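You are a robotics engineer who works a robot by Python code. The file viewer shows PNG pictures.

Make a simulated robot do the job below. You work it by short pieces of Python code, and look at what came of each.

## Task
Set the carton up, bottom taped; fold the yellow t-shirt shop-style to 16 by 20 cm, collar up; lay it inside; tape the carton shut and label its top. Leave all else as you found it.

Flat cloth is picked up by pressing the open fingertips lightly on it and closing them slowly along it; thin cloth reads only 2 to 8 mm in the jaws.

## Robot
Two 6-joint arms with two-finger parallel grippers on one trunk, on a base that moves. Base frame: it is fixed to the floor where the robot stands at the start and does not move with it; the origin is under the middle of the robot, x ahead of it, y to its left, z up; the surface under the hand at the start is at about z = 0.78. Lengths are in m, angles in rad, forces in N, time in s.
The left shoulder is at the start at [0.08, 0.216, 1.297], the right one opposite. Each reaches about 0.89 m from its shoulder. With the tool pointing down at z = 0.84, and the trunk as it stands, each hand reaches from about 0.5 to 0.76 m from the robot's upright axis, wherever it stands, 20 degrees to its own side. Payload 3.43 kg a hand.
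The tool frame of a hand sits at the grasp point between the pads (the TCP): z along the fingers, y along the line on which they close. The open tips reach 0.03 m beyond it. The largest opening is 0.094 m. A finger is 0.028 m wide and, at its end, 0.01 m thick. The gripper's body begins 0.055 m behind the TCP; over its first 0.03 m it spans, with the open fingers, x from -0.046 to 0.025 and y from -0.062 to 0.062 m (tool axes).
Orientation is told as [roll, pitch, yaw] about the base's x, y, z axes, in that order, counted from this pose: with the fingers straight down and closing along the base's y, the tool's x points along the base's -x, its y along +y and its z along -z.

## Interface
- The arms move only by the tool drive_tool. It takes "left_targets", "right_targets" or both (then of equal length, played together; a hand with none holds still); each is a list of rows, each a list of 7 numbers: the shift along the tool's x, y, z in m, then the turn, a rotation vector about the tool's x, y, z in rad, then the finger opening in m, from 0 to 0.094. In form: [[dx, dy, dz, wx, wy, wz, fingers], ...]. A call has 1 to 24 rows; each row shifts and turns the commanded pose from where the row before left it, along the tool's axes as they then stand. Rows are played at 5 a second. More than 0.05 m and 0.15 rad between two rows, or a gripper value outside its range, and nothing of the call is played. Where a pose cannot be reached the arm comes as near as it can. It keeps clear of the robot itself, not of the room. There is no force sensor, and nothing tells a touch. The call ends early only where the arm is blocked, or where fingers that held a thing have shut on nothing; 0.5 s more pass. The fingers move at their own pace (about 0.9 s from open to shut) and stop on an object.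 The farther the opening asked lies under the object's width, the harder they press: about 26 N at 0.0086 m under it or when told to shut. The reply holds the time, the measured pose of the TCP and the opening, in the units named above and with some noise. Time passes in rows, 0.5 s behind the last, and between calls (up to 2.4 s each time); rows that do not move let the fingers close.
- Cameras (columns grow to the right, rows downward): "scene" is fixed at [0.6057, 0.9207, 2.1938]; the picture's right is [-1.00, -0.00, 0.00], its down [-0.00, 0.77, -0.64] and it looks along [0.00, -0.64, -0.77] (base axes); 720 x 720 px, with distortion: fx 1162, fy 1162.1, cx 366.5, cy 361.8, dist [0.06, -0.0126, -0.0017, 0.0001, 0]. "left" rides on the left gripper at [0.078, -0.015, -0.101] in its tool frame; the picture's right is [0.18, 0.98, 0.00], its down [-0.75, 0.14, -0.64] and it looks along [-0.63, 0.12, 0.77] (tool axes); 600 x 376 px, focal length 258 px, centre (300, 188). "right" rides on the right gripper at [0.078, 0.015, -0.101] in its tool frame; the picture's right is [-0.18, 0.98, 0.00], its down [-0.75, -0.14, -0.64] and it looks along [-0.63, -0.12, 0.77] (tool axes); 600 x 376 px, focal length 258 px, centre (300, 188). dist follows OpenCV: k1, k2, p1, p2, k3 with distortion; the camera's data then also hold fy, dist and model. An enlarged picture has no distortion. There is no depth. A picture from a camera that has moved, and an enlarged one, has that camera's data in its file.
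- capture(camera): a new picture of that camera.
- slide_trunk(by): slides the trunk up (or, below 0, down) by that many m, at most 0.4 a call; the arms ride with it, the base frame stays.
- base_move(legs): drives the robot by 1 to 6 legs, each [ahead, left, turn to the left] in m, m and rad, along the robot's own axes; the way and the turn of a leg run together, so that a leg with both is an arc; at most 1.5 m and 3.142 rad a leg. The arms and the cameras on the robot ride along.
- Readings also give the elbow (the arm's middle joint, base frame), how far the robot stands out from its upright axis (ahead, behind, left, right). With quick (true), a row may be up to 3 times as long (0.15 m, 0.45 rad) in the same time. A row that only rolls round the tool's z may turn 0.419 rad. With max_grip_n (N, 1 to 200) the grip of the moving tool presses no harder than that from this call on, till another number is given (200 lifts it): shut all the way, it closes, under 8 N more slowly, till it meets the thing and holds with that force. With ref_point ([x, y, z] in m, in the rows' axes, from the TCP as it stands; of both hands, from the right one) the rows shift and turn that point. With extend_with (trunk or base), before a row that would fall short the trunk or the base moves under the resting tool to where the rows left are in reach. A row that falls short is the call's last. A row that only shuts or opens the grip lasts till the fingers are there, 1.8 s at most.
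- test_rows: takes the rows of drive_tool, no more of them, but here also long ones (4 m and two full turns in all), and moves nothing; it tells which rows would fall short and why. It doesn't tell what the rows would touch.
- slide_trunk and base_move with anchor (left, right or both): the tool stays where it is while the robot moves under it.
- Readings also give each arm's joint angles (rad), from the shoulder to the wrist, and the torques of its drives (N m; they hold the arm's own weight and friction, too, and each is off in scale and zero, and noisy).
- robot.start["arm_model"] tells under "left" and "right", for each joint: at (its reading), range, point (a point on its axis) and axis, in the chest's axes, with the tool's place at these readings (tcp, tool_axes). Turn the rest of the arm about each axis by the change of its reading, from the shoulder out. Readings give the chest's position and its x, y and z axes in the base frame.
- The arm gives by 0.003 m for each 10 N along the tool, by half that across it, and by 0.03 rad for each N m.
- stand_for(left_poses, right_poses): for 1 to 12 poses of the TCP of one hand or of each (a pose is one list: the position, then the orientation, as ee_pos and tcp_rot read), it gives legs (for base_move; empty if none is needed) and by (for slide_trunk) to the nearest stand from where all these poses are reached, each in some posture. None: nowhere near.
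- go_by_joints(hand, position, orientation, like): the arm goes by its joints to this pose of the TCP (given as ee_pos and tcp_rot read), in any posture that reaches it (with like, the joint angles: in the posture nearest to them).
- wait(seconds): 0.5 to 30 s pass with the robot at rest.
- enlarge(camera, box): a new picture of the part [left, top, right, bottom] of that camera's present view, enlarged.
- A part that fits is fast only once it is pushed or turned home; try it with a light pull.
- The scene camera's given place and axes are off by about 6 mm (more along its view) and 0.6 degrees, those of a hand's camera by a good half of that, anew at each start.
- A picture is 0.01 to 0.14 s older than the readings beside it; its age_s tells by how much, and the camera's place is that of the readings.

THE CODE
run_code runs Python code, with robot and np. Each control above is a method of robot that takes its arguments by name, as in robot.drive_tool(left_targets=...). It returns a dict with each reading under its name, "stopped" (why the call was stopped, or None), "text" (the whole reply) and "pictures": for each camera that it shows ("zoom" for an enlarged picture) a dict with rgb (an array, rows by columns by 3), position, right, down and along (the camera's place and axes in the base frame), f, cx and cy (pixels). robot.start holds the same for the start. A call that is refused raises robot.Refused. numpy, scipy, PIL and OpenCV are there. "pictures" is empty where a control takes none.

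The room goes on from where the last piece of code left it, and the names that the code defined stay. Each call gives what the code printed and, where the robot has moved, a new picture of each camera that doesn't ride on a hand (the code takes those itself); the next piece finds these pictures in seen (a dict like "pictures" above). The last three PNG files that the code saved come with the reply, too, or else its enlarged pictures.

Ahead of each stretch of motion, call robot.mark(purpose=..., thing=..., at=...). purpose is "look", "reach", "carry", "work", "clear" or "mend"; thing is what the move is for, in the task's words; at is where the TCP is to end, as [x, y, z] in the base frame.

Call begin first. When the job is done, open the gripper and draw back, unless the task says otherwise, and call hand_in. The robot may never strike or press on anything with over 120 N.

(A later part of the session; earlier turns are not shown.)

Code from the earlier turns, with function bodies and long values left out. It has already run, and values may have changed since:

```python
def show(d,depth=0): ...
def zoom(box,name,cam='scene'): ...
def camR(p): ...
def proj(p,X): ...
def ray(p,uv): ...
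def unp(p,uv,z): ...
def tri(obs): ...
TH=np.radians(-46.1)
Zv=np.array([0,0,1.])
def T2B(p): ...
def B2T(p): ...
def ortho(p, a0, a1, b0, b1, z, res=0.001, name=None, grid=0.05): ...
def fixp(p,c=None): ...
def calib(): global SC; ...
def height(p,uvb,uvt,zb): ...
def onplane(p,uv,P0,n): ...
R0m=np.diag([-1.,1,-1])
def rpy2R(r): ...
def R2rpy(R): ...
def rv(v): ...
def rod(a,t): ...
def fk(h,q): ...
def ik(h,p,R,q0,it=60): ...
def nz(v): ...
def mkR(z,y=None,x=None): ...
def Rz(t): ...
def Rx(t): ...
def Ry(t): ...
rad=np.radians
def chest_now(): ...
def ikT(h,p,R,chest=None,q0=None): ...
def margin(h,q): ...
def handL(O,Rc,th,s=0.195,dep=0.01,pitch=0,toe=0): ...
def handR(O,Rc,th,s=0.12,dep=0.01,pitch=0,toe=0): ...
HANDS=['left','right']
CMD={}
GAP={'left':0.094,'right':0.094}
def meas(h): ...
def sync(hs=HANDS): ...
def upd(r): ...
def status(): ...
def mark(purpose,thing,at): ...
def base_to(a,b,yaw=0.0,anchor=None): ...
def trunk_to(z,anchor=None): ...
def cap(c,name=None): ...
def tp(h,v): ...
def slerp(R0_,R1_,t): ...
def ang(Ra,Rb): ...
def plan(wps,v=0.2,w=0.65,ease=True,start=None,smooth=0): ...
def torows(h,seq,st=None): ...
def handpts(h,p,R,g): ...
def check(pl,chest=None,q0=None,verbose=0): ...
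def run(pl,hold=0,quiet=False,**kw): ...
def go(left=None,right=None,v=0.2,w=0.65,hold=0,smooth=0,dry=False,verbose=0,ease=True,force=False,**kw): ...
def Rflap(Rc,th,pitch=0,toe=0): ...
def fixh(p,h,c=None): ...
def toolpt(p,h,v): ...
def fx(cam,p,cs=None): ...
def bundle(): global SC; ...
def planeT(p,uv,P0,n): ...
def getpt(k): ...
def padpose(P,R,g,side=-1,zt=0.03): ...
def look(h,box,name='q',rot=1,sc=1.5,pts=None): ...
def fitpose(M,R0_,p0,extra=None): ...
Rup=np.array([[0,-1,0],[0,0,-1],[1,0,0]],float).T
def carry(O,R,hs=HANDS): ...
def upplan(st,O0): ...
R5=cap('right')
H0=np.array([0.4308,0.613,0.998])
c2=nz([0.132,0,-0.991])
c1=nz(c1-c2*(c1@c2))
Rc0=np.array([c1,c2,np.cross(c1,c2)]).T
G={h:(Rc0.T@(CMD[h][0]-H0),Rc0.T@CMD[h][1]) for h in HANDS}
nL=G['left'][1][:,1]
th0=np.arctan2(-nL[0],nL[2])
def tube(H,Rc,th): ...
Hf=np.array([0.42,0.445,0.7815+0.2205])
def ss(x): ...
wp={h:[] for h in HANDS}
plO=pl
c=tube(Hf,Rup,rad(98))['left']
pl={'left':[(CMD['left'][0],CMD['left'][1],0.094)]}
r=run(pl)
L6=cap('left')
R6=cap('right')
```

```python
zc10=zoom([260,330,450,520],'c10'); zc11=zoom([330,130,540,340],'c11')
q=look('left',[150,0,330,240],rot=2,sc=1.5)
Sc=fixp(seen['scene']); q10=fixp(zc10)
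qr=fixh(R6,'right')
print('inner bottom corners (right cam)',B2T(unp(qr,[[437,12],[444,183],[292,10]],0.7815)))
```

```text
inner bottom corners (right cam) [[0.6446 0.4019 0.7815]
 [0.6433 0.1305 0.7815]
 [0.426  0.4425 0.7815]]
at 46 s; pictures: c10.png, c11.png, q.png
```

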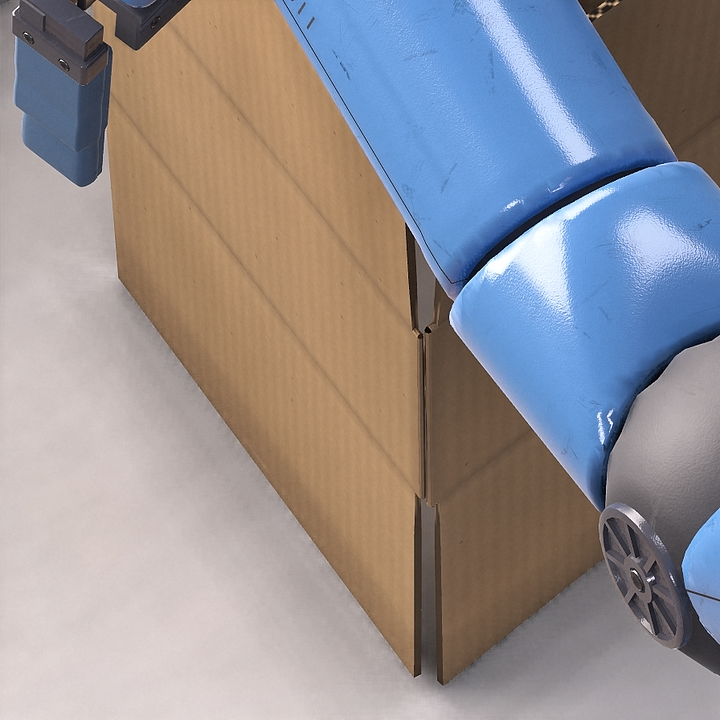

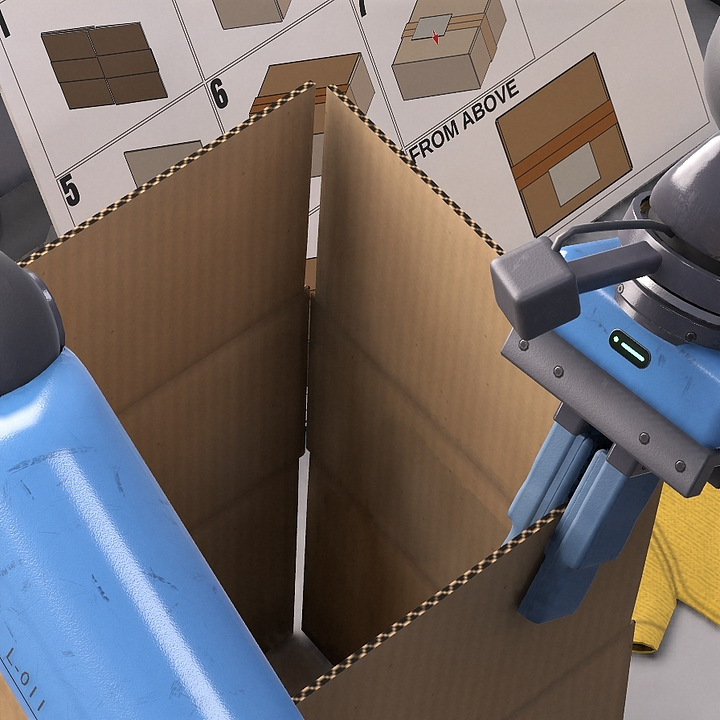

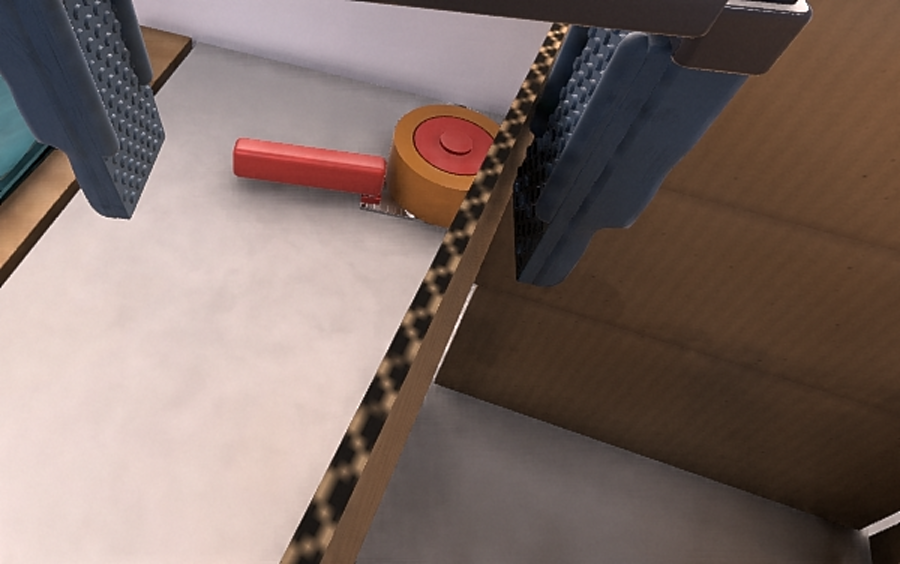

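```python
print('left wall bottom',B2T(unp(q10,[[119,277],[416,677]],0.7815)),'near wall',B2T(unp(q10,[[441,684],[604,560]],0.7815)))
ql=fixh(L6,'left')
E=B2T(unp(ql,[[302,0],[250,105],[196,226]],1.113)); print(E)
p,R=meas('left'); print((E-p)@R)
d=E[-1]-E[0]; print(np.degrees(np.arctan2(d[0],-d[1])))
```

```text
left wall bottom [[0.6461 0.4018 0.7815]
 [0.4226 0.4456 0.7815]] near wall [[0.4138 0.4408 0.7815]
 [0.4119 0.3557 0.7815]]
[[0.4427 0.4477 1.113 ]
 [0.4737 0.4412 1.113 ]
 [0.556  0.4266 1.113 ]]
[[ 0.0776 -0.0093 -0.028 ]
 [ 0.0484 -0.02   -0.0225]
 [-0.0298 -0.0458 -0.0079]]
79.4332603691146
at 46 s; pictures: none, as the robot has not moved
```

```python
mark('work','carton',tube(Hf,Rup,rad(135))['left'][0])
pl={h:[(CMD[h][0],CMD[h][1],0.0)] for h in HANDS}; GAP['left']=0.0
wp={h:[] for h in HANDS}
for th,dzz in [(105,0.003),(115,0.004),(125,0.004),(136,0.004)]:
    c=tube(Hf+[0,0,dzz],Rup,rad(th))
    for h in HANDS: wp[h].append(c[h])
p2=plan(wp,v=0.15,w=0.5)
for h in HANDS: pl[h]+=p2[h]
check(pl); r=run(pl,hold=2)
L6=cap('left')
```

```text
check left rows 9 ikerr 0.0000 margin 0.18 dq 0.08 handzmin 1.0646 armzmin 1.173 q [-0.16  0.56  1.42 -0.1  -1.83  0.93]
check right rows 9 ikerr 0.0000 margin 0.07 dq 0.01 handzmin 1.0687 armzmin 1.167 q [ 0.04  0.37  1.67  0.51 -1.94  1.73]
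["left joints allow a turn about the tool's z of: [3.84, -1.92]", "right joints allow a turn about the tool's z of: [1.222, -4.712]"]
left p [0.4855 0.526  1.1018] err mm [-1.  -1.5  0.8] rot err [ 0.005 -0.001 -0.005] gap 0.0072 q [-0.16  0.55  1.42 -0.11 -1.83  0.93] tau [-1.16 24.36  6.57  0.04  0.12  0.1 ]
right p [0.4105 0.2365 1.1072] err mm [-0.9 -0.8  0.7] rot err [-0.02   0.001  0.01 ] gap 0.0074 q [ 0.04  0.37  1.68  0.5  -1.95  1.72] tau [-0.38 15.82  5.42  0.36  0.44  0.2 ]
t 49.4 chest [-0.1475  0.3779  1.5011] yaw 0.2 stopped None
at 49 s; pictures: scene, left.png
```

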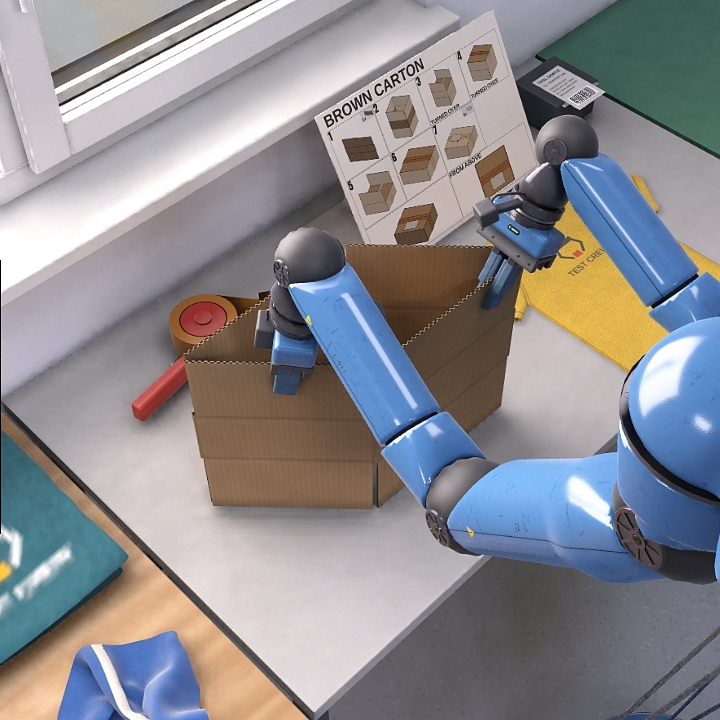

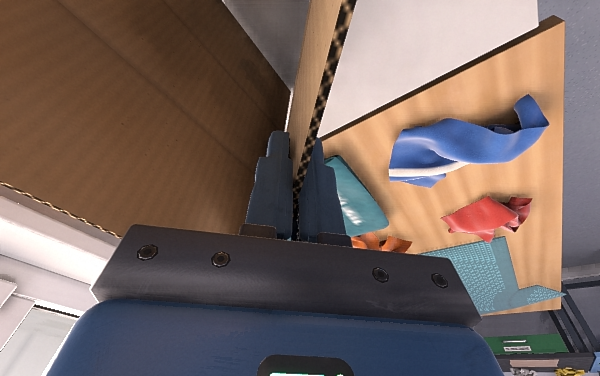

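```python
wp={h:[] for h in HANDS}
for th,dzz,g in [(124,0.004,0),(112,0.002,0),(104,0,0.04),(92,0,0.094)]:
    c=tube(Hf+[0,0,dzz],Rup,rad(th))
    wp['left'].append((*c['left'],g)); wp['right'].append(c['right'])
mark('work','carton',wp['left'][-1][0])
r=go(left=wp['left'],right=wp['right'],v=0.15,w=0.5,hold=1)
L6=cap('left'); R6=cap('right')
qr=fixh(R6,'right')
```

```text
check left rows 10 ikerr 0.0001 margin 0.19 dq 0.08 handzmin 1.0618 armzmin 1.173 q [-0.22  0.69  1.17  0.02 -1.68  0.26]
check right rows 10 ikerr 0.0001 margin 0.07 dq 0.02 handzmin 1.0687 armzmin 1.167 q [ 0.04  0.37  1.67  0.51 -1.93  1.72]
["left joints allow a turn about the tool's z of: [3.142, -2.618]", "right joints allow a turn about the tool's z of: [1.222, -4.712]"]
left p [0.5241 0.4559 1.0968] err mm [-1.1 -2.2 -0.2] rot err [ 0.006  0.002 -0.   ] gap 0.094 q [-0.23  0.69  1.17  0.01 -1.69  0.26] tau [-0.27 25.91  7.25  0.04  0.22  0.12]
right p [0.4105 0.2364 1.1027] err mm [-0.8 -0.8  0.2] rot err [-0.011 -0.     0.001] gap 0.0072 q [ 0.04  0.36  1.67  0.5  -1.94  1.72] tau [-1.   16.32  5.01  0.18  0.02 -0.2 ]
t 51.8 chest [-0.1475  0.3776  1.501 ] yaw 0.2 stopped None
at 52 s; pictures: scene, left.png, right.png
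```

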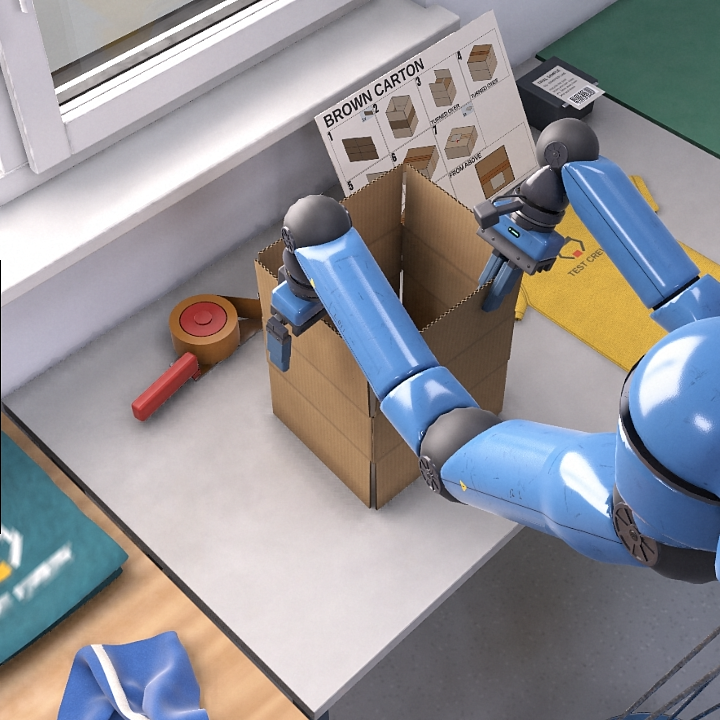

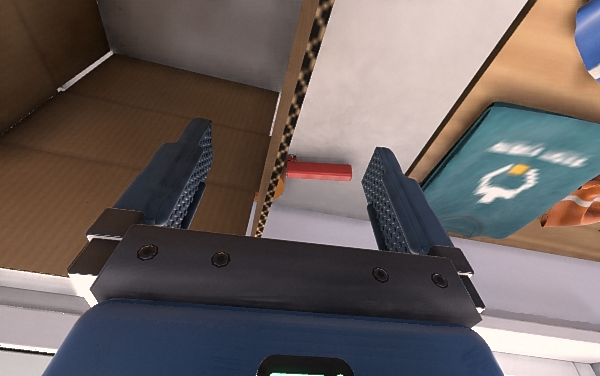

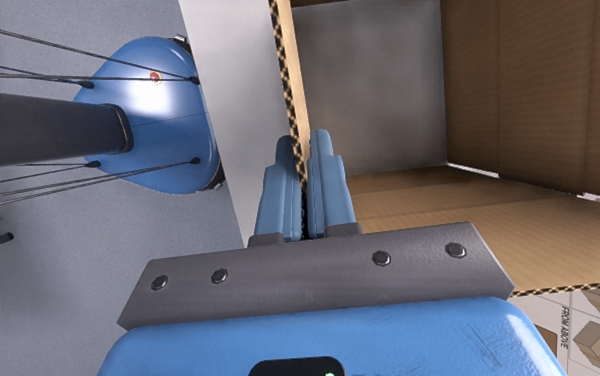

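```python
zc10=zoom([240,230,520,510],'c10'); q10=fixp(zc10); zc11=zoom([330,130,540,340],'c11'); q11=fixp(zc11)
ql=fixh(L6,'left')
print('inner bottom (right cam)',B2T(unp(qr,[[447,163],[292,7]],0.7815)))
print('inner bottom (left cam)',B2T(unp(ql,[[111,52],[278,92]],0.7815)))
E=B2T(unp(ql,[[327,0],[259,237]],1.113)); print(E)
```

```text
inner bottom (right cam) [[0.6495 0.1648 0.7815]
 [0.4266 0.4457 0.7815]]
inner bottom (left cam) [[0.6564 0.1585 0.7815]
 [0.6535 0.4247 0.7815]]
[[0.4418 0.4502 1.113 ]
 [0.5511 0.4456 1.113 ]]
at 52 s; pictures: c10.png, c11.png
```

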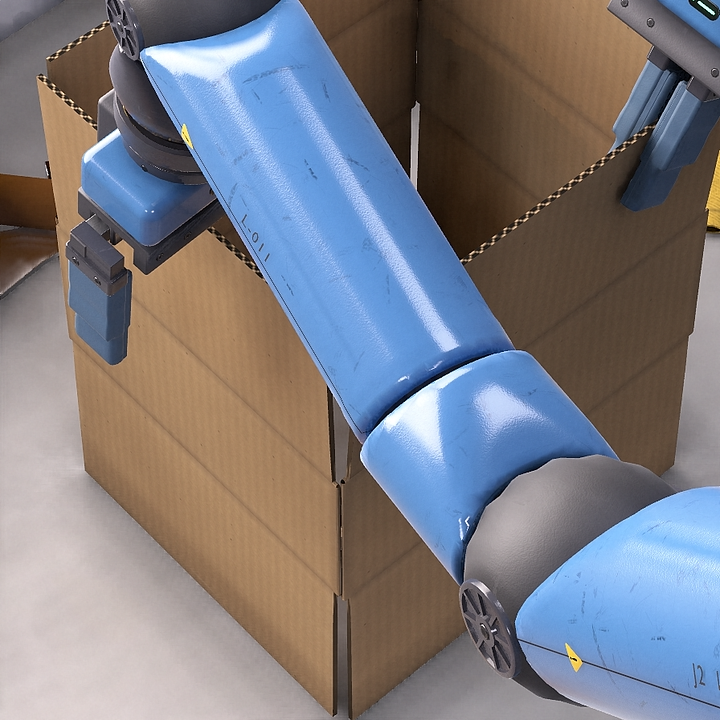

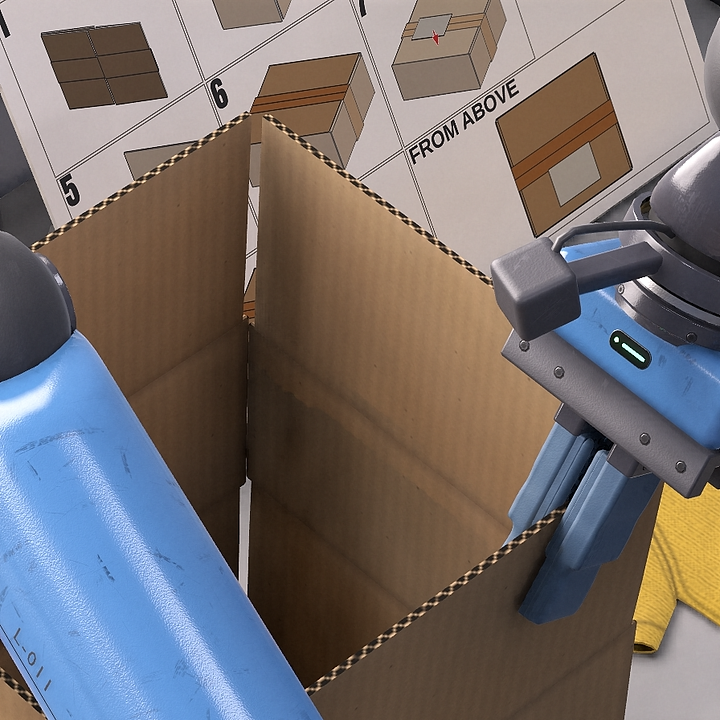

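```python
print('left wall bottom',B2T(unp(q10,[[84,470],[333,716]],0.7815)),'\nnear wall bottom',B2T(unp(q10,[[352,716],[672,466]],0.7815)))
print('upper hinge corners',B2T(unp(q10,[[341,483],[62,245]],1.0005)),B2T(unp(q11,[[248,318],[634,621]],1.0005)))
print('tops',B2T(unp(q10,[[39,77],[48,60],[270,279],[466,261]],1.1175)),B2T(unp(q11,[[249,114],[264,115],[490,281],[35,247],[311,691]],1.1175)))
```

```text
left wall bottom [[0.6513 0.4351 0.7815]
 [0.4232 0.4456 0.7815]] 
near wall bottom [[0.416  0.4378 0.7815]
 [0.4137 0.1768 0.7815]]
upper hinge corners [[0.4179 0.4457 1.0005]
 [0.6373 0.4448 1.0005]] [[0.6544 0.1618 1.0005]
 [0.4184 0.1725 1.0005]]
tops [[0.6474 0.4414 1.1175]
 [0.6538 0.4302 1.1175]
 [0.4659 0.448  1.1175]
 [0.4098 0.3712 1.1175]] [[0.6539 0.1655 1.1175]
 [0.6493 0.1614 1.1175]
 [0.516  0.1665 1.1175]
 [0.6541 0.2848 1.1175]
 [0.41   0.372  1.1175]]
at 52 s; pictures: none, as the robot has not moved
```

```python
LC,WC=0.272,0.242
def gunR(d,th):
    xg=-d*np.cos(th)-Zv*np.sin(th); yg=-d*np.sin(th)+Zv*np.cos(th); return np.array([xg,yg,np.cross(xg,yg)]).T
def gripG(al,sg,xg=-0.195):
    z=np.array([np.sin(al),0,-np.cos(al)]); return np.array([xg,0.0335,0]),mkR(z,y=[0,sg,0])
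RUN=[(-0.012,-0.045,88),(-0.012,0,85),(0,0.012,80),(0.08,0.012,75),(0.18,0.012,55),(0.272,0.012,42),(0.284,0,35),(0.284,-0.05,35),(0.284,-0.05,62)]
def aik(h,p,R):
    """closed-form IK in the chest frame (elbow down); both wrist branches"""
    s=1 if h=='left' else -1
    W=p-0.205*R[:,2]-np.array([0.0796,s*0.2156,0]); az=np.arctan2(W[1],W[0]); rho=np.hypot(W[0],W[1]); D=np.hypot(rho,W[2]); l1,l2=0.3644,0.3198
    if D>l1+l2-0.002: return None
    el=np.arctan2(W[2],rho); A=np.arccos((l1*l1+D*D-l2*l2)/(2*l1*D)); q4=np.pi-np.arccos((l1*l1+l2*l2-D*D)/(2*l1*l2))
    eu=el-A; ef=eu+q4; hv=np.array([np.cos(az),np.sin(az),0])
    f=hv*np.cos(ef)+Zv*np.sin(ef); E=np.array([0.0796,s*0.2156,0])+l1*(hv*np.cos(eu)+Zv*np.sin(eu))
    q6=np.arccos(np.clip(f@R[:,2],-1,1))
    return dict(D=D,q2=eu+np.pi/2-0.1,q4=q4,q6=q6,E=E,W=p-0.205*R[:,2],az=az)
print(aik('left',np.array([0.6094,0.194,-0.4042]),R0m))
res=[]
for h,angs in(('left',[30,45,60,75,90]),('right',[0,-30,-45,-60,-90])):
  for psi in angs:
    d=np.array([np.sin(rad(psi)),np.cos(rad(psi)),0])
    for al in [0,30]:
      best=None
      for cx in np.arange(0.3,0.7,0.025):
        for cy in np.arange(-0.25,0.26,0.05):
          for cz in [1.3,1.35,1.4,1.45,1.5]:
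            zt=1.003-cz; S=np.array([cx,cy,zt])-d*LC/2; m=9
            gp,gR=gripG(rad(al),1)
            for t,z,th in RUN:
                Rg_=gunR(d,rad(th)); k=aik(h,S+d*t+Zv*z+Rg_@gp,Rg_@gR)
                if k is None: m=-1;break
                m=min(m,(0.684-k['D'])*8,2.007-k['q6'],2.56-k['q4'],k['q6']-0.1)
            if m<0: continue
            o='right' if h=='left' else 'left'
            zh=nz(-Zv-d*(np.tan(rad(35)) if h=='right' else 0)); k=aik(o,S+d*0.21-0.03*zh,mkR(zh,x=d))
            if k is None: continue
            m=min(m,(0.684-k['D'])*8,(2.007-k['q6'])*2,2.56-k['q4'])
            if best is None or m>best[0]: best=(round(m,2),round(cx,3),round(cy,2),cz)
      print(h,psi,al,best)
```

```text
{'D': np.float64(0.5664231986774554), 'q2': np.float64(0.5587510915531908), 'q4': np.float64(1.1939115166986318), 'q6': np.float64(1.8526626082518227), 'E': array([ 0.3025,  0.2065, -0.2882]), 'W': array([ 0.6094,  0.194 , -0.1992]), 'az': np.float64(-0.04074753505645813)}
left 30 0 (np.float64(0.4), np.float64(0.6), np.float64(-0.0), 1.35)
code54:12: RuntimeWarning: invalid value encountered in arccos
  el=np.arctan2(W[2],rho); A=np.arccos((l1*l1+D*D-l2*l2)/(2*l1*D)); q4=np.pi-np.arccos((l1*l1+l2*l2-D*D)/(2*l1*l2))
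left 30 30 (np.float64(0.6), np.float64(0.525), np.float64(-0.1), 1.5)
left 45 0 (np.float64(0.33), np.float64(0.575), np.float64(0.05), 1.35)
left 45 30 (np.float64(0.43), np.float64(0.45), np.float64(-0.05), 1.5)
left 60 0 (np.float64(0.31), np.float64(0.375), np.float64(0.1), 1.5)
left 60 30 (np.float64(0.29), np.float64(0.375), np.float64(-0.1), 1.5)
left 75 0 (np.float64(0.32), np.float64(0.35), np.float64(-0.0), 1.5)
left 75 30 (np.float64(0.22), np.float64(0.3), np.float64(-0.15), 1.5)
left 90 0 (np.float64(0.25), np.float64(0.3), np.float64(-0.0), 1.5)
left 90 30 (np.float64(-0.11), np.float64(0.3), np.float64(-0.1), 1.45)
right 0 0 (np.float64(0.58), np.float64(0.65), np.float64(-0.15), 1.3)
right 0 30 (np.float64(0.55), np.float64(0.6), np.float64(-0.2), 1.45)
right -30 0 (np.float64(0.49), np.float64(0.525), np.float64(-0.0), 1.4)
right -30 30 (np.float64(0.87), np.float64(0.675), np.float64(-0.05), 1.45)
right -45 0 (np.float64(0.47), np.float64(0.525), np.float64(-0.25), 1.5)
right -45 30 (np.float64(0.85), np.float64(0.6), np.float64(0.1), 1.45)
right -60 0 (np.float64(0.46), np.float64(0.5), np.float64(-0.15), 1.5)
right -60 30 (np.float64(0.71), np.float64(0.525), np.float64(0.2), 1.5)
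right -90 0 (np.float64(0.45), np.float64(0.425), np.float64(0.05), 1.5)
right -90 30 (np.float64(0.43), np.float64(0.425), np.float64(0.2), 1.5)
at 52 s; pictures: none, as the robot has not moved
```

```python
a5=fixh(R5,'right'); a6=fixh(R6,'right')
base0=np.array([-0.148,0.378,0])
for u5,u6 in [([174,139],[195,82]),([175,217],[195,160])]:
    X,e=tri([(a5,u5),(a6,u6)]); print(B2T(X)-base0,np.round(e,3))
def lineplane(p,u1,u2):
    d=ray(p,[u1,u2]); n=nz(np.cross(d[0],d[1])); return n,n@p['position']
for l5,l6 in [(([174,139],[0,149]),([195,82],[0,61])),(([175,217],[0,314]),([195,160],[0,200]))]:
    n1,c1_=lineplane(a5,*l5); n2,c2_=lineplane(a6,*l6)
    print([np.round(B2T(np.linalg.solve(np.array([n1,n2,Zv]),[c1_,c2_,z]))-base0,3) for z in (0.3,0.72,0.78,1.0)])
print('base outline at z=0.1..0.25',B2T(unp(a6,[[185,40],[213,100],[222,175],[205,192],[150,36]],0.12))-base0)
print('column foot',B2T(unp(a6,[[130,125],[118,103],[120,150]],0.3))-base0)
print(robot.stand_for(right_poses=[list(T2B([0.797,0.49,0.81]))+[0,0,float(TH+rad(100))]])['text'])
```

```text
[0.2188 0.1051 0.2713] [0.002 0.002]
[ 0.1559 -0.1587  0.2953] [0. 0.]
[array([0.183, 0.11 , 0.3  ]), array([-0.177,  0.156,  0.72 ]), array([-0.228,  0.163,  0.78 ]), array([-0.416,  0.187,  1.   ])]
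[array([ 0.155, -0.159,  0.3  ]), array([ 0.052, -0.147,  0.72 ]), array([ 0.037, -0.146,  0.78 ]), array([-0.017, -0.14 ,  1.   ])]
base outline at z=0.1..0.25 [[ 0.1629  0.2955  0.12  ]
 [ 0.2171  0.0598  0.12  ]
 [ 0.1803 -0.2505  0.12  ]
 [ 0.0876 -0.3127  0.12  ]
 [ 0.0315  0.3326  0.12  ]]
column foot [[-0.0364 -0.0005  0.3   ]
 [-0.0543  0.0775  0.3   ]
 [-0.0996 -0.0784  0.3   ]]
legs: [[0.225, -0.075, 0.0], [0.0, 0.0, 1.047]]
by: -0.3
at 52 s; pictures: scene
```

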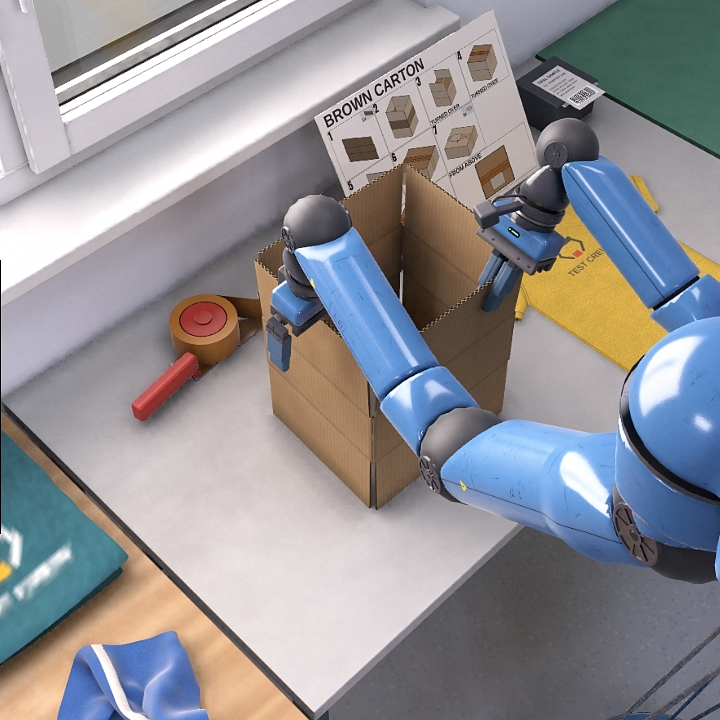

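```python
def foldpath(Hm,inw,R,alphas,r0=0.095,g=0.004,gap0=None):
    """tip corners roll on the flap's outer face; Hm: point on hinge, inw: horizontal inward normal"""
    C=np.array([[x,y,0.03] for x in(-0.014,0.014) for y in(-g/2-0.008,g/2+0.008)])@R.T
    along=np.cross(Zv,inw); out=[]; kprev=None; r=r0; pprev=None
    for al in alphas:
        u=inw*np.sin(al)+Zv*np.cos(al); n=-inw*np.cos(al)+Zv*np.sin(al)
        k=int(np.argmin(C@n))
        if kprev is not None and k!=kprev: r+=(C[k]-C[kprev])@u
        kprev=k
        p=Hm+u*r+n*0.0015-C[k]; p=p-along*((p+0.03*R[:,2]-Hm)@along)
        out.append(p)
    return out
HL=np.array([0.536,0.441,0.997]); HR=np.array([0.528,0.168,0.997])
inL=nz([-0.04,-1,0]); inR=-inL
RmL=mkR(inL*np.tan(rad(25))+np.array([np.tan(rad(14)),0,-1]),x=-inL)
RmR=mkR(inR*np.tan(rad(25))+np.array([np.tan(rad(14)),0,-1]),x=inR)
als=rad(np.array([-12,0,15,30,45,60,70,80,95,110,120,130]))
PL=foldpath(HL,inL,RmL,als); PR=foldpath(HR,inR,RmR,als)
print(np.array(PL),np.array(PR))
pl_,Rl_=CMD['left']; pr_,Rr_=CMD['right']
wl=[(pl_+[-0.005,0.01,0.062],slerp(Rl_,RmL,0.15),0.06),(PL[0]+[-0.01,0.015,0.04],slerp(Rl_,RmL,0.7),0.004),(PL[0],RmL,0.004)]
wr=[(pr_+[-0.004,-0.022,0.058],slerp(Rr_,RmR,0.8),0.03),(PR[0]+[-0.04,-0.02,0.045],RmR,0.004),(PR[0],RmR,0.004)]
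GAP['right']=0.03
plA=plan({'left':wl,'right':wr},v=0.16,w=0.65,smooth=1)
plA['left']=[(pl_,Rl_,0.094)]*2+plA['left']; plA['right']=[(pr_,Rr_,0.03)]*2+plA['right']
c=check(plA,verbose=2)
plB=plan({'left':[(p,RmL,0.004) for p in PL[1:]],'right':[(p,RmR,0.004) for p in PR[1:]]},v=0.08,start={'left':(PL[0],RmL),'right':(PR[0],RmR)})
c2=check(plB,q0={h:c[h][0] for h in HANDS},verbose=4)
```

```text
[[0.5312 0.4874 1.1083]
 [0.5304 0.4677 1.1107]
 [0.5295 0.4443 1.108 ]
 [0.5286 0.4224 1.0994]
 [0.5279 0.4035 1.0854]
 [0.5273 0.3889 1.0669]
 [0.527  0.3826 1.0543]
 [0.5269 0.3795 1.0438]
 [0.5269 0.3784 1.0276]
 [0.527  0.3816 1.0116]
 [0.5272 0.3859 1.0017]
 [0.5274 0.3919 0.9926]] [[0.5196 0.1218 1.1079]
 [0.5204 0.1415 1.1103]
 [0.5213 0.1649 1.1078]
 [0.5222 0.1868 1.0991]
 [0.5229 0.2058 1.0851]
 [0.5235 0.2204 1.0666]
 [0.5238 0.2266 1.0543]
 [0.5239 0.2297 1.0439]
 [0.5239 0.2308 1.0276]
 [0.5238 0.2276 1.0116]
 [0.5236 0.2233 1.0016]
 [0.5234 0.2172 0.9925]]
   left 0 [0.525 0.458 1.097] q [-0.22  0.69  1.17  0.02 -1.68  0.26] e0.000 elb [0.18 0.54 1.24] wr [0.49 0.47 1.3 ]
   left 2 [0.524 0.461 1.115] q [-0.22  0.68  1.23  0.02 -1.73  0.2 ] e0.000 elb [0.18 0.54 1.24] wr [0.49 0.47 1.32]
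   left 4 [0.521 0.47  1.154] q [-0.19  0.67  1.37  0.06 -1.81 -0.05] e0.000 elb [0.18 0.55 1.24] wr [0.48 0.49 1.35]
   left 6 [0.521 0.479 1.156] q [-0.16  0.64  1.42  0.12 -1.79 -0.3 ] e0.000 elb [0.18 0.56 1.23] wr [0.47 0.51 1.35]
   left 8 [0.521 0.488 1.153] q [-0.12  0.62  1.44  0.18 -1.76 -0.56] e0.000 elb [0.17 0.57 1.23] wr [0.47 0.53 1.35]
   left 10 [0.521 0.497 1.15 ] q [-0.08  0.61  1.45  0.25 -1.74 -0.82] e0.000 elb [0.17 0.57 1.22] wr [0.47 0.55 1.34]
   left 12 [0.523 0.499 1.141] q [-0.05  0.61  1.41  0.32 -1.71 -1.08] e0.000 elb [0.17 0.58 1.22] wr [0.47 0.57 1.33]
   left 14 [0.528 0.493 1.123] q [-0.05  0.62  1.32  0.38 -1.66 -1.35] e0.000 elb [0.17 0.58 1.23] wr [0.48 0.57 1.31]
   left 16 [0.531 0.487 1.108] q [-0.04  0.63  1.24  0.42 -1.63 -1.55] e0.000 elb [0.18 0.58 1.23] wr [0.49 0.57 1.29]
check left rows 17 ikerr 0.0000 margin 0.20 dq 0.13 handzmin 1.0618 armzmin 1.172 q [-0.04  0.63  1.24  0.42 -1.63 -1.55]
   right 0 [0.411 0.237 1.102] q [ 0.04  0.37  1.67  0.51 -1.93  1.72] e0.000 elb [0.1  0.16 1.18] wr [0.4  0.14 1.28]
   right 2 [0.41  0.231 1.12 ] q [ 0.05  0.36  1.73  0.51 -1.96  1.73] e0.000 elb [0.1  0.15 1.18] wr [0.39 0.14 1.3 ]
   right 4 [0.413 0.209 1.156] q [ 0.09  0.36  1.85  0.5  -1.98  1.72] e0.000 elb [0.1  0.15 1.18] wr [0.37 0.12 1.34]
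   right 6 [0.43  0.18  1.158] q [ 0.15  0.41  1.78  0.5  -1.98  1.66] e0.000 elb [0.11 0.14 1.18] wr [0.39 0.09 1.34]
   right 8 [0.449 0.15  1.156] q [ 0.21  0.46  1.69  0.51 -1.95  1.59] e0.000 elb [0.12 0.12 1.19] wr [0.4  0.07 1.34]
   right 10 [0.467 0.121 1.154] q [ 0.26  0.52  1.59  0.51 -1.93  1.53] e0.000 elb [0.14 0.11 1.2 ] wr [0.42 0.04 1.33]
   right 12 [0.486 0.107 1.145] q [ 0.27  0.56  1.48  0.5  -1.87  1.48] e0.000 elb [0.15 0.1  1.21] wr [0.44 0.02 1.33]
   right 14 [0.505 0.115 1.124] q [ 0.25  0.59  1.37  0.48 -1.78  1.46] e0.000 elb [0.16 0.11 1.22] wr [0.46 0.03 1.3 ]
   right 16 [0.52  0.122 1.108] q [ 0.23  0.61  1.27  0.48 -1.71  1.44] e0.000 elb [0.17 0.11 1.23] wr [0.47 0.04 1.29]
check right rows 17 ikerr 0.0000 margin 0.02 dq 0.09 handzmin 1.0676 armzmin 1.167 q [ 0.23  0.61  1.27  0.48 -1.71  1.44]
   left 0 [0.531 0.485 1.109] q [-0.05  0.63  1.24  0.42 -1.62 -1.54] e0.000 elb [0.18 0.58 1.23] wr [0.49 0.57 1.29]
   left 4 [0.53  0.458 1.11 ] q [-0.09  0.64  1.24  0.4  -1.61 -1.5 ] e0.000 elb [0.18 0.57 1.23] wr [0.49 0.54 1.29]
   left 8 [0.528 0.402 1.084] q [-0.19  0.64  1.15  0.38 -1.49 -1.45] e0.000 elb [0.17 0.55 1.23] wr [0.49 0.49 1.27]
   left 12 [0.527 0.378 1.028] q [-0.23  0.66  0.95  0.38 -1.3  -1.48] e0.000 elb [0.17 0.54 1.24] wr [0.49 0.46 1.21]
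   left 15 [0.527 0.392 0.993] q [-0.21  0.67  0.82  0.4  -1.2  -1.55] e0.000 elb [0.18 0.54 1.24] wr [0.49 0.48 1.17]
check left rows 16 ikerr 0.0000 margin 0.38 dq 0.06 handzmin 0.9576 armzmin 1.057 q [-0.21  0.67  0.82  0.4  -1.2  -1.55]
   right 0 [0.52  0.124 1.108] q [ 0.23  0.61  1.27  0.47 -1.71  1.44] e0.000 elb [0.17 0.11 1.23] wr [0.47 0.04 1.29]
   right 4 [0.521 0.152 1.109] q [ 0.18  0.6   1.3   0.47 -1.7   1.49] e0.000 elb [0.16 0.12 1.22] wr [0.47 0.07 1.29]
   right 8 [0.523 0.207 1.084] q [ 0.08  0.57  1.27  0.44 -1.6   1.55] e0.000 elb [0.16 0.15 1.22] wr [0.47 0.12 1.26]
   right 12 [0.524 0.231 1.028] q [ 0.03  0.56  1.12  0.43 -1.44  1.52] e0.000 elb [0.16 0.16 1.21] wr [0.48 0.15 1.21]
   right 15 [0.523 0.217 0.992] q [ 0.06  0.57  0.99  0.45 -1.34  1.45] e0.000 elb [0.16 0.15 1.22] wr [0.48 0.13 1.17]
check right rows 16 ikerr 0.0000 margin 0.30 dq 0.05 handzmin 0.9575 armzmin 1.056 q [ 0.06  0.57  0.99  0.45 -1.34  1.45]
at 52 s; pictures: none, as the robot has not moved
```

```python
Rmid=Ry(-rad(5))@RmR
wl=[(pl_+[-0.005,0.01,0.068],slerp(Rl_,RmL,0.2),0.06),(PL[0]+[-0.01,0.015,0.052],slerp(Rl_,RmL,0.7),0.004),(PL[0],RmL,0.004)]
wr=[(pr_+[-0.004,-0.026,0.068],Rmid,0.03),(PR[0]+[-0.04,-0.02,0.058],Rmid,0.004),(PR[0],RmR,0.004)]
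plA=plan({'left':wl,'right':wr},v=0.16,w=0.65,smooth=1)
plA['left']=[(pl_,Rl_,0.094)]*2+plA['left']; plA['right']=[(pr_,Rr_,0.03)]*2+plA['right']
c=check(plA); assert c['right'][1]<0.003
mark('reach','carton short flaps',PL[0])
r=run(plA); L7=cap('left'); R7=cap('right')
```

```text
check left rows 17 ikerr 0.0000 margin 0.19 dq 0.14 handzmin 1.0618 armzmin 1.172 q [-0.04  0.63  1.24  0.42 -1.63 -1.55]
check right rows 17 ikerr 0.0000 margin 0.07 dq 0.10 handzmin 1.0676 armzmin 1.167 q [ 0.23  0.61  1.27  0.48 -1.71  1.44]
["left joints allow a turn about the tool's z of: [1.396, -4.538]", "right joints allow a turn about the tool's z of: [1.571, -4.363]"]
left p [0.5295 0.4855 1.1091] err mm [-1.7 -1.9  0.8] rot err [0.004 0.    0.003] gap 0.0047 q [-0.05  0.63  1.25  0.41 -1.63 -1.54] tau [-0.52 24.8   7.34  0.5   0.33  0.07]
right p [0.5178 0.1213 1.1104] err mm [-1.8 -0.5  2.5] rot err [-0.008 -0.013  0.004] gap 0.0047 q [ 0.23  0.61  1.29  0.47 -1.71  1.44] tau [-0.87 18.84  5.03  0.18 -0.05 -0.07]
t 56.3 chest [-0.1484  0.3776  1.5011] yaw 0.2 stopped None
at 56 s; pictures: scene, left.png, right.png
```

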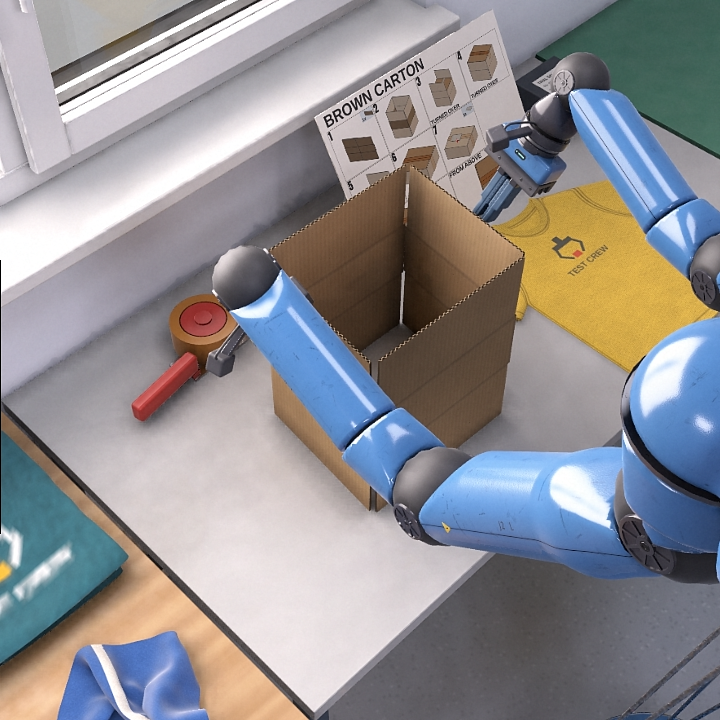

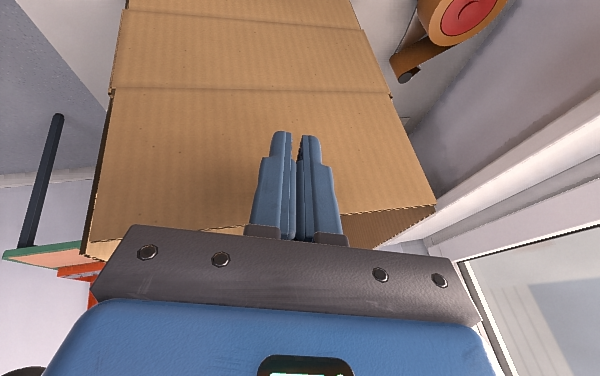

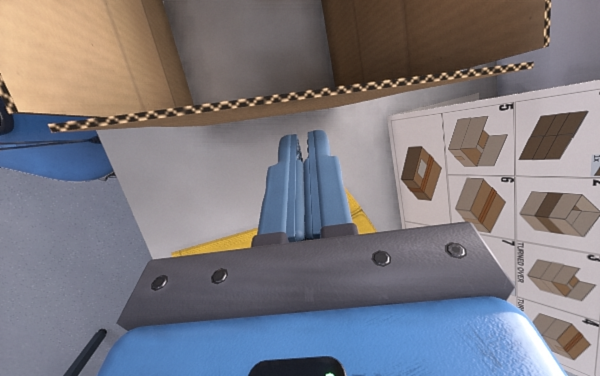

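```python
Sc=fixp(seen['scene'])
print(B2T(unp(Sc,[[523,254],[409,167],[376,362],[272,248]],1.1165)))
print(B2T(unp(fixh(R7,'right'),[[48,127],[534,65],[547,45],[12,110]],1.1155)))
print(B2T(unp(fixh(L7,'left'),[[112,88],[390,96]],0.997)))
mark('work','carton short flaps',PL[-1])
plB=plan({'left':[(p,RmL,0.004) for p in PL[1:]],'right':[(p,RmR,0.004) for p in PR[1:]]},v=0.07)
r=run(plB,hold=1); L7=cap('left'); R7=cap('right')
```

```text
[[0.4158 0.1765 1.1165]
 [0.6429 0.1638 1.1165]
 [0.4129 0.4455 1.1165]
 [0.6503 0.4102 1.1165]]
[[0.4218 0.1705 1.1155]
 [0.6429 0.1554 1.1155]
 [0.6501 0.1636 1.1155]
 [0.4127 0.1788 1.1155]]
[[0.4168 0.4458 0.997 ]
 [0.6493 0.43   0.997 ]]
["left joints allow a turn about the tool's z of: [1.396, -4.538]", "right joints allow a turn about the tool's z of: [1.571, -4.363]"]
left p [0.5264 0.3888 0.9958] err mm [-1.  -3.2  3.2] rot err [-0.004 -0.007 -0.004] gap 0.0043 q [-0.22  0.66  0.84  0.4  -1.2  -1.54] tau [ 0.88 22.64  6.54 -0.32  0.14  0.14]
right p [0.5229 0.2175 0.9959] err mm [-0.5  0.3  3.4] rot err [-0.005 -0.01   0.001] gap 0.0045 q [ 0.06  0.56  1.01  0.44 -1.35  1.45] tau [ 0.45 16.77  3.9  -0.52 -0.01 -0.15]
t 59.9 chest [-0.1486  0.3778  1.501 ] yaw 0.2 stopped None
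at 60 s; pictures: scene, left.png, right.png
```

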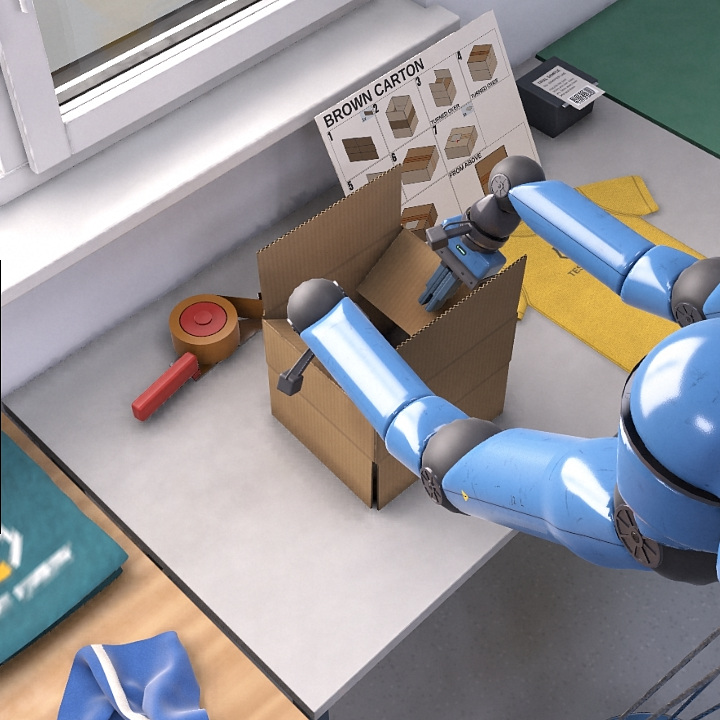

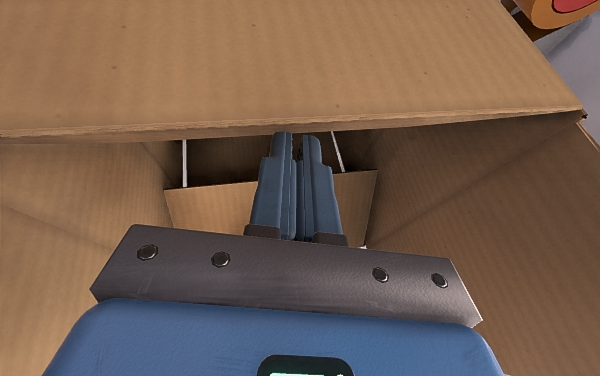

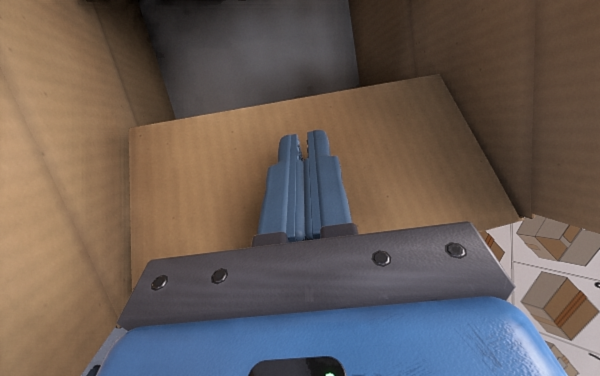

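```python
mark('clear','carton short flaps',PL[5]+[0,0,0.01])
idx=[10,9,8,7]
r=go(left=[(PL[i],RmL) for i in idx]+[(PL[7]+[0,0,0.035],RmL)],right=[(PR[i],RmR) for i in idx]+[(PR[7]+[0,0,0.035],RmR)],v=0.12)
L7=cap('left'); R7=cap('right'); zc=zoom([250,150,540,440],'c')
```

```text
check left rows 5 ikerr 0.0001 margin 0.56 dq 0.08 handzmin 0.9669 armzmin 1.066 q [-0.23  0.66  1.1   0.37 -1.45 -1.42]
check right rows 5 ikerr 0.0001 margin 0.43 dq 0.08 handzmin 0.9668 armzmin 1.065 q [ 0.03  0.57  1.25  0.43 -1.57  1.58]
["left joints allow a turn about the tool's z of: [1.571, -4.363]", "right joints allow a turn about the tool's z of: [1.396, -4.538]"]
left p [0.5252 0.3781 1.0794] err mm [-1.7 -1.5  0.6] rot err [ 0.002 -0.005 -0.003] gap 0.0047 q [-0.24  0.65  1.13  0.36 -1.46 -1.42] tau [-0.72 26.74  6.95  0.42  0.33  0.  ]
right p [0.5224 0.2292 1.0804] err mm [-1.5 -0.5  1.5] rot err [-0.009 -0.006  0.002] gap 0.0047 q [ 0.03  0.56  1.28  0.42 -1.58  1.58] tau [-0.6  19.1   5.06  0.21  0.11 -0.18]
t 61.5 chest [-0.1478  0.3777  1.5011] yaw 0.2 stopped None
at 61 s; pictures: scene, left.png, right.png, c.png
```

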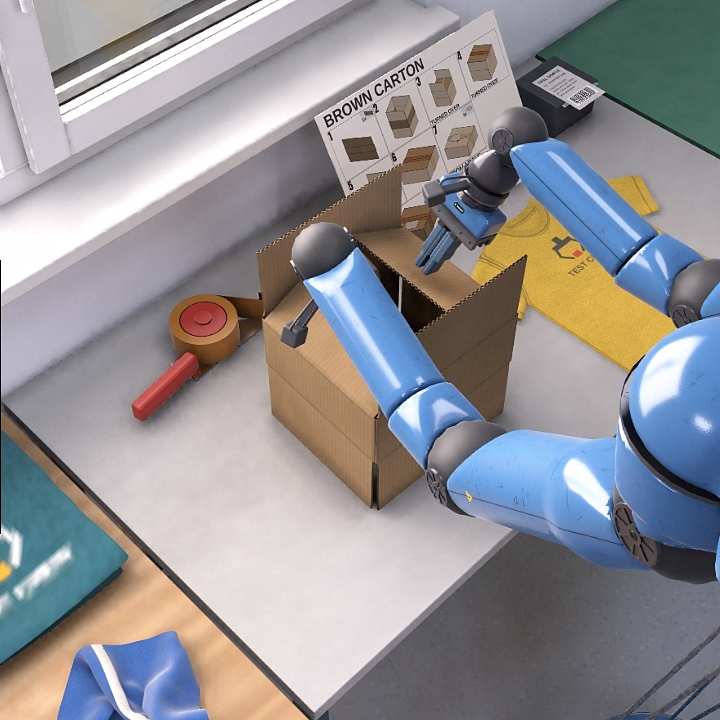

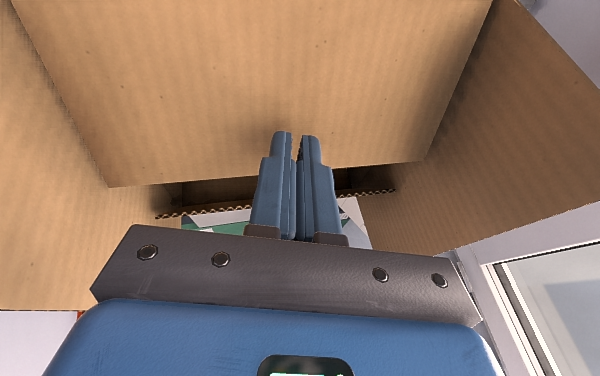

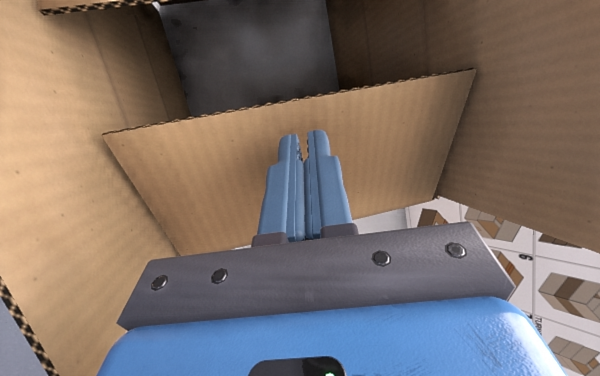

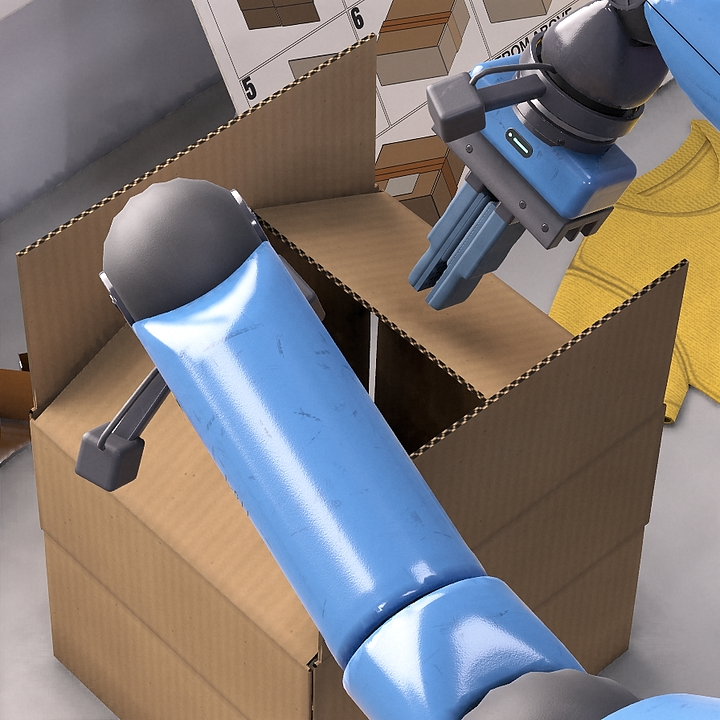

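```python
q=fixp(zc); ql=fixh(L7,'left'); qr=fixh(R7,'right')
X,e=tri([(q,[256,218]),(qr,[476,70]),(ql,[395,190])]); print('right minor far corner',B2T(X),e)
X,e=tri([(qr,[103,134]),(ql,[155,217])]); print('right minor near corner',B2T(X),e)
X,e=tri([(qr,[41,15]),(ql,[108,187])]); print('left minor near corner',B2T(X),e)
print('hinge corners',B2T(unp(q,[[32,417],[315,664],[668,421],[380,188]],1.0005)))
print('major tops',B2T(unp(q,[[17,254],[374,35],[686,261],[412,457]],1.1175)))
```

```text
right minor far corner [0.65   0.2678 1.0441] [np.float64(0.0024009302289350913), np.float64(0.0016957136207028677), np.float64(0.0009037105513749287)]
right minor near corner [0.4245 0.2752 1.047 ] [np.float64(9.793991263605435e-05), np.float64(9.793991263606402e-05)]
left minor near corner [0.4177 0.3337 1.0459] [np.float64(0.0005350261641259505), np.float64(0.0005350261641259072)]
hinge corners [[0.6487 0.4375 1.0005]
 [0.4144 0.4415 1.0005]
 [0.4037 0.1801 1.0005]
 [0.649  0.1655 1.0005]]
major tops [[0.6566 0.4309 1.1175]
 [0.6546 0.1688 1.1175]
 [0.4106 0.1758 1.1175]
 [0.4111 0.3792 1.1175]]
at 61 s; pictures: none, as the robot has not moved
```

```python
HL=np.array([0.533,0.4385,0.997]); HR=np.array([0.531,0.171,0.997])
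inL=nz([-0.02,-1,0]); inR=-inL
def Rm(inw,lam,sg,fw=14): return mkR(inw*np.tan(rad(lam))+np.array([np.tan(rad(fw)),0,-1]),x=sg*inw)
def foldpose(Hm,inw,R,al,r,g=0.004):
    return foldpath(Hm,inw,R,[rad(al)],r0=r,g=g)[0]
steps=[(68,25),(85,22),(105,17),(125,11),(140,6),(148,3),(155,2)]
WL=[(foldpose(HL,inL,Rm(inL,l,-1),a,0.066),Rm(inL,l,-1)) for a,l in steps]
WR=[(foldpose(HR,inR,Rm(inR,l,1),a,0.066),Rm(inR,l,1)) for a,l in steps]
pl=go(left=WL,right=WR,v=0.08,dry=True,verbose=3)
for h in HANDS:
    H=handpts(h,*pl[h][-1]); print(h,H.min(0),H.max(0),'body zmin',H[16:24,2].min())
```

```text
left 0 [0.526 0.379 1.071] q [-0.23  0.65  1.09  0.37 -1.43 -1.42] e0.000 elb [0.17 0.54 1.23] wr [0.48 0.46 1.25]
   left 3 [0.525 0.37  1.028] q [-0.28  0.66  0.96  0.27 -1.31 -1.38] e0.000 elb [0.17 0.52 1.24] wr [0.48 0.44 1.22]
   left 6 [0.525 0.381 0.985] q [-0.33  0.7   0.77  0.05 -1.21 -1.29] e0.000 elb [0.18 0.51 1.25] wr [0.48 0.41 1.18]
   left 8 [0.525 0.396 0.97 ] q [-0.34  0.73  0.68 -0.05 -1.17 -1.24] e0.000 elb [0.19 0.5  1.26] wr [0.48 0.4  1.17]
check left rows 9 ikerr 0.0001 margin 0.58 dq 0.09 handzmin 0.9373 armzmin 1.044 q [-0.34  0.73  0.68 -0.05 -1.17 -1.24]
   right 0 [0.524 0.23  1.071] q [ 0.03  0.57  1.23  0.43 -1.56  1.57] e0.000 elb [0.16 0.16 1.22] wr [0.48 0.15 1.25]
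   right 3 [0.526 0.239 1.028] q [-0.01  0.56  1.12  0.33 -1.44  1.56] e0.000 elb [0.16 0.17 1.21] wr [0.48 0.17 1.22]
   right 6 [0.525 0.229 0.986] q [-0.07  0.57  1.01  0.12 -1.33  1.63] e0.000 elb [0.16 0.18 1.22] wr [0.48 0.2  1.18]
   right 8 [0.525 0.213 0.97 ] q [-0.08  0.57  0.96  0.01 -1.29  1.66] e0.000 elb [0.16 0.18 1.22] wr [0.47 0.21 1.17]
check right rows 9 ikerr 0.0001 margin 0.45 dq 0.09 handzmin 0.9373 armzmin 1.044 q [-0.08  0.57  0.96  0.01 -1.29  1.66]
left [0.4467 0.3512 0.9373] [0.5628 0.4993 1.0964] body zmin 1.009790246233238
right [0.447  0.1625 0.9373] [0.562  0.3083 1.109 ] body zmin 1.0088717552247228
at 61 s; pictures: none, as the robot has not moved
```

```python
HL[0]=0.54; HR[0]=0.538
WL=[(foldpose(HL,inL,Rm(inL,l,-1,12),a,0.061),Rm(inL,l,-1,12)) for a,l in steps]
WR=[(foldpose(HR,inR,Rm(inR,l,1,12),a,0.061),Rm(inR,l,1,12)) for a,l in steps]
mark('work','carton short flaps',WL[-1][0])
r=go(left=WL,right=WR,v=0.08,hold=2)
zc=zoom([250,150,540,440],'c'); R7=cap('right'); L7=cap('left')
```

```text
check left rows 9 ikerr 0.0001 margin 0.52 dq 0.10 handzmin 0.9419 armzmin 1.049 q [-0.33  0.81  0.55 -0.04 -1.15 -1.26]
check right rows 9 ikerr 0.0000 margin 0.45 dq 0.10 handzmin 0.9419 armzmin 1.050 q [-0.07  0.63  0.88  0.02 -1.3   1.66]
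["left joints allow a turn about the tool's z of: [1.745, -4.189]", "right joints allow a turn about the tool's z of: [1.222, -4.538]"]
left p [0.5318 0.3963 0.9753] err mm [-1.2 -2.1  1.1] rot err [ 0.003 -0.004 -0.005] gap 0.0045 q [-0.33  0.8   0.58 -0.04 -1.16 -1.26] tau [ 1.83 25.19  6.42 -0.79  0.01  0.06]
right p [0.5326 0.2107 0.9765] err mm [ 0.  -0.4  2.2] rot err [-0.007 -0.008  0.006] gap 0.0045 q [-0.07  0.62  0.9   0.01 -1.3   1.65] tau [ 1.25 17.52  4.37 -0.84 -0.17 -0.12]
t 63.8 chest [-0.1481  0.3778  1.501 ] yaw 0.2 stopped None
at 64 s; pictures: scene, c.png, right.png, left.png
```

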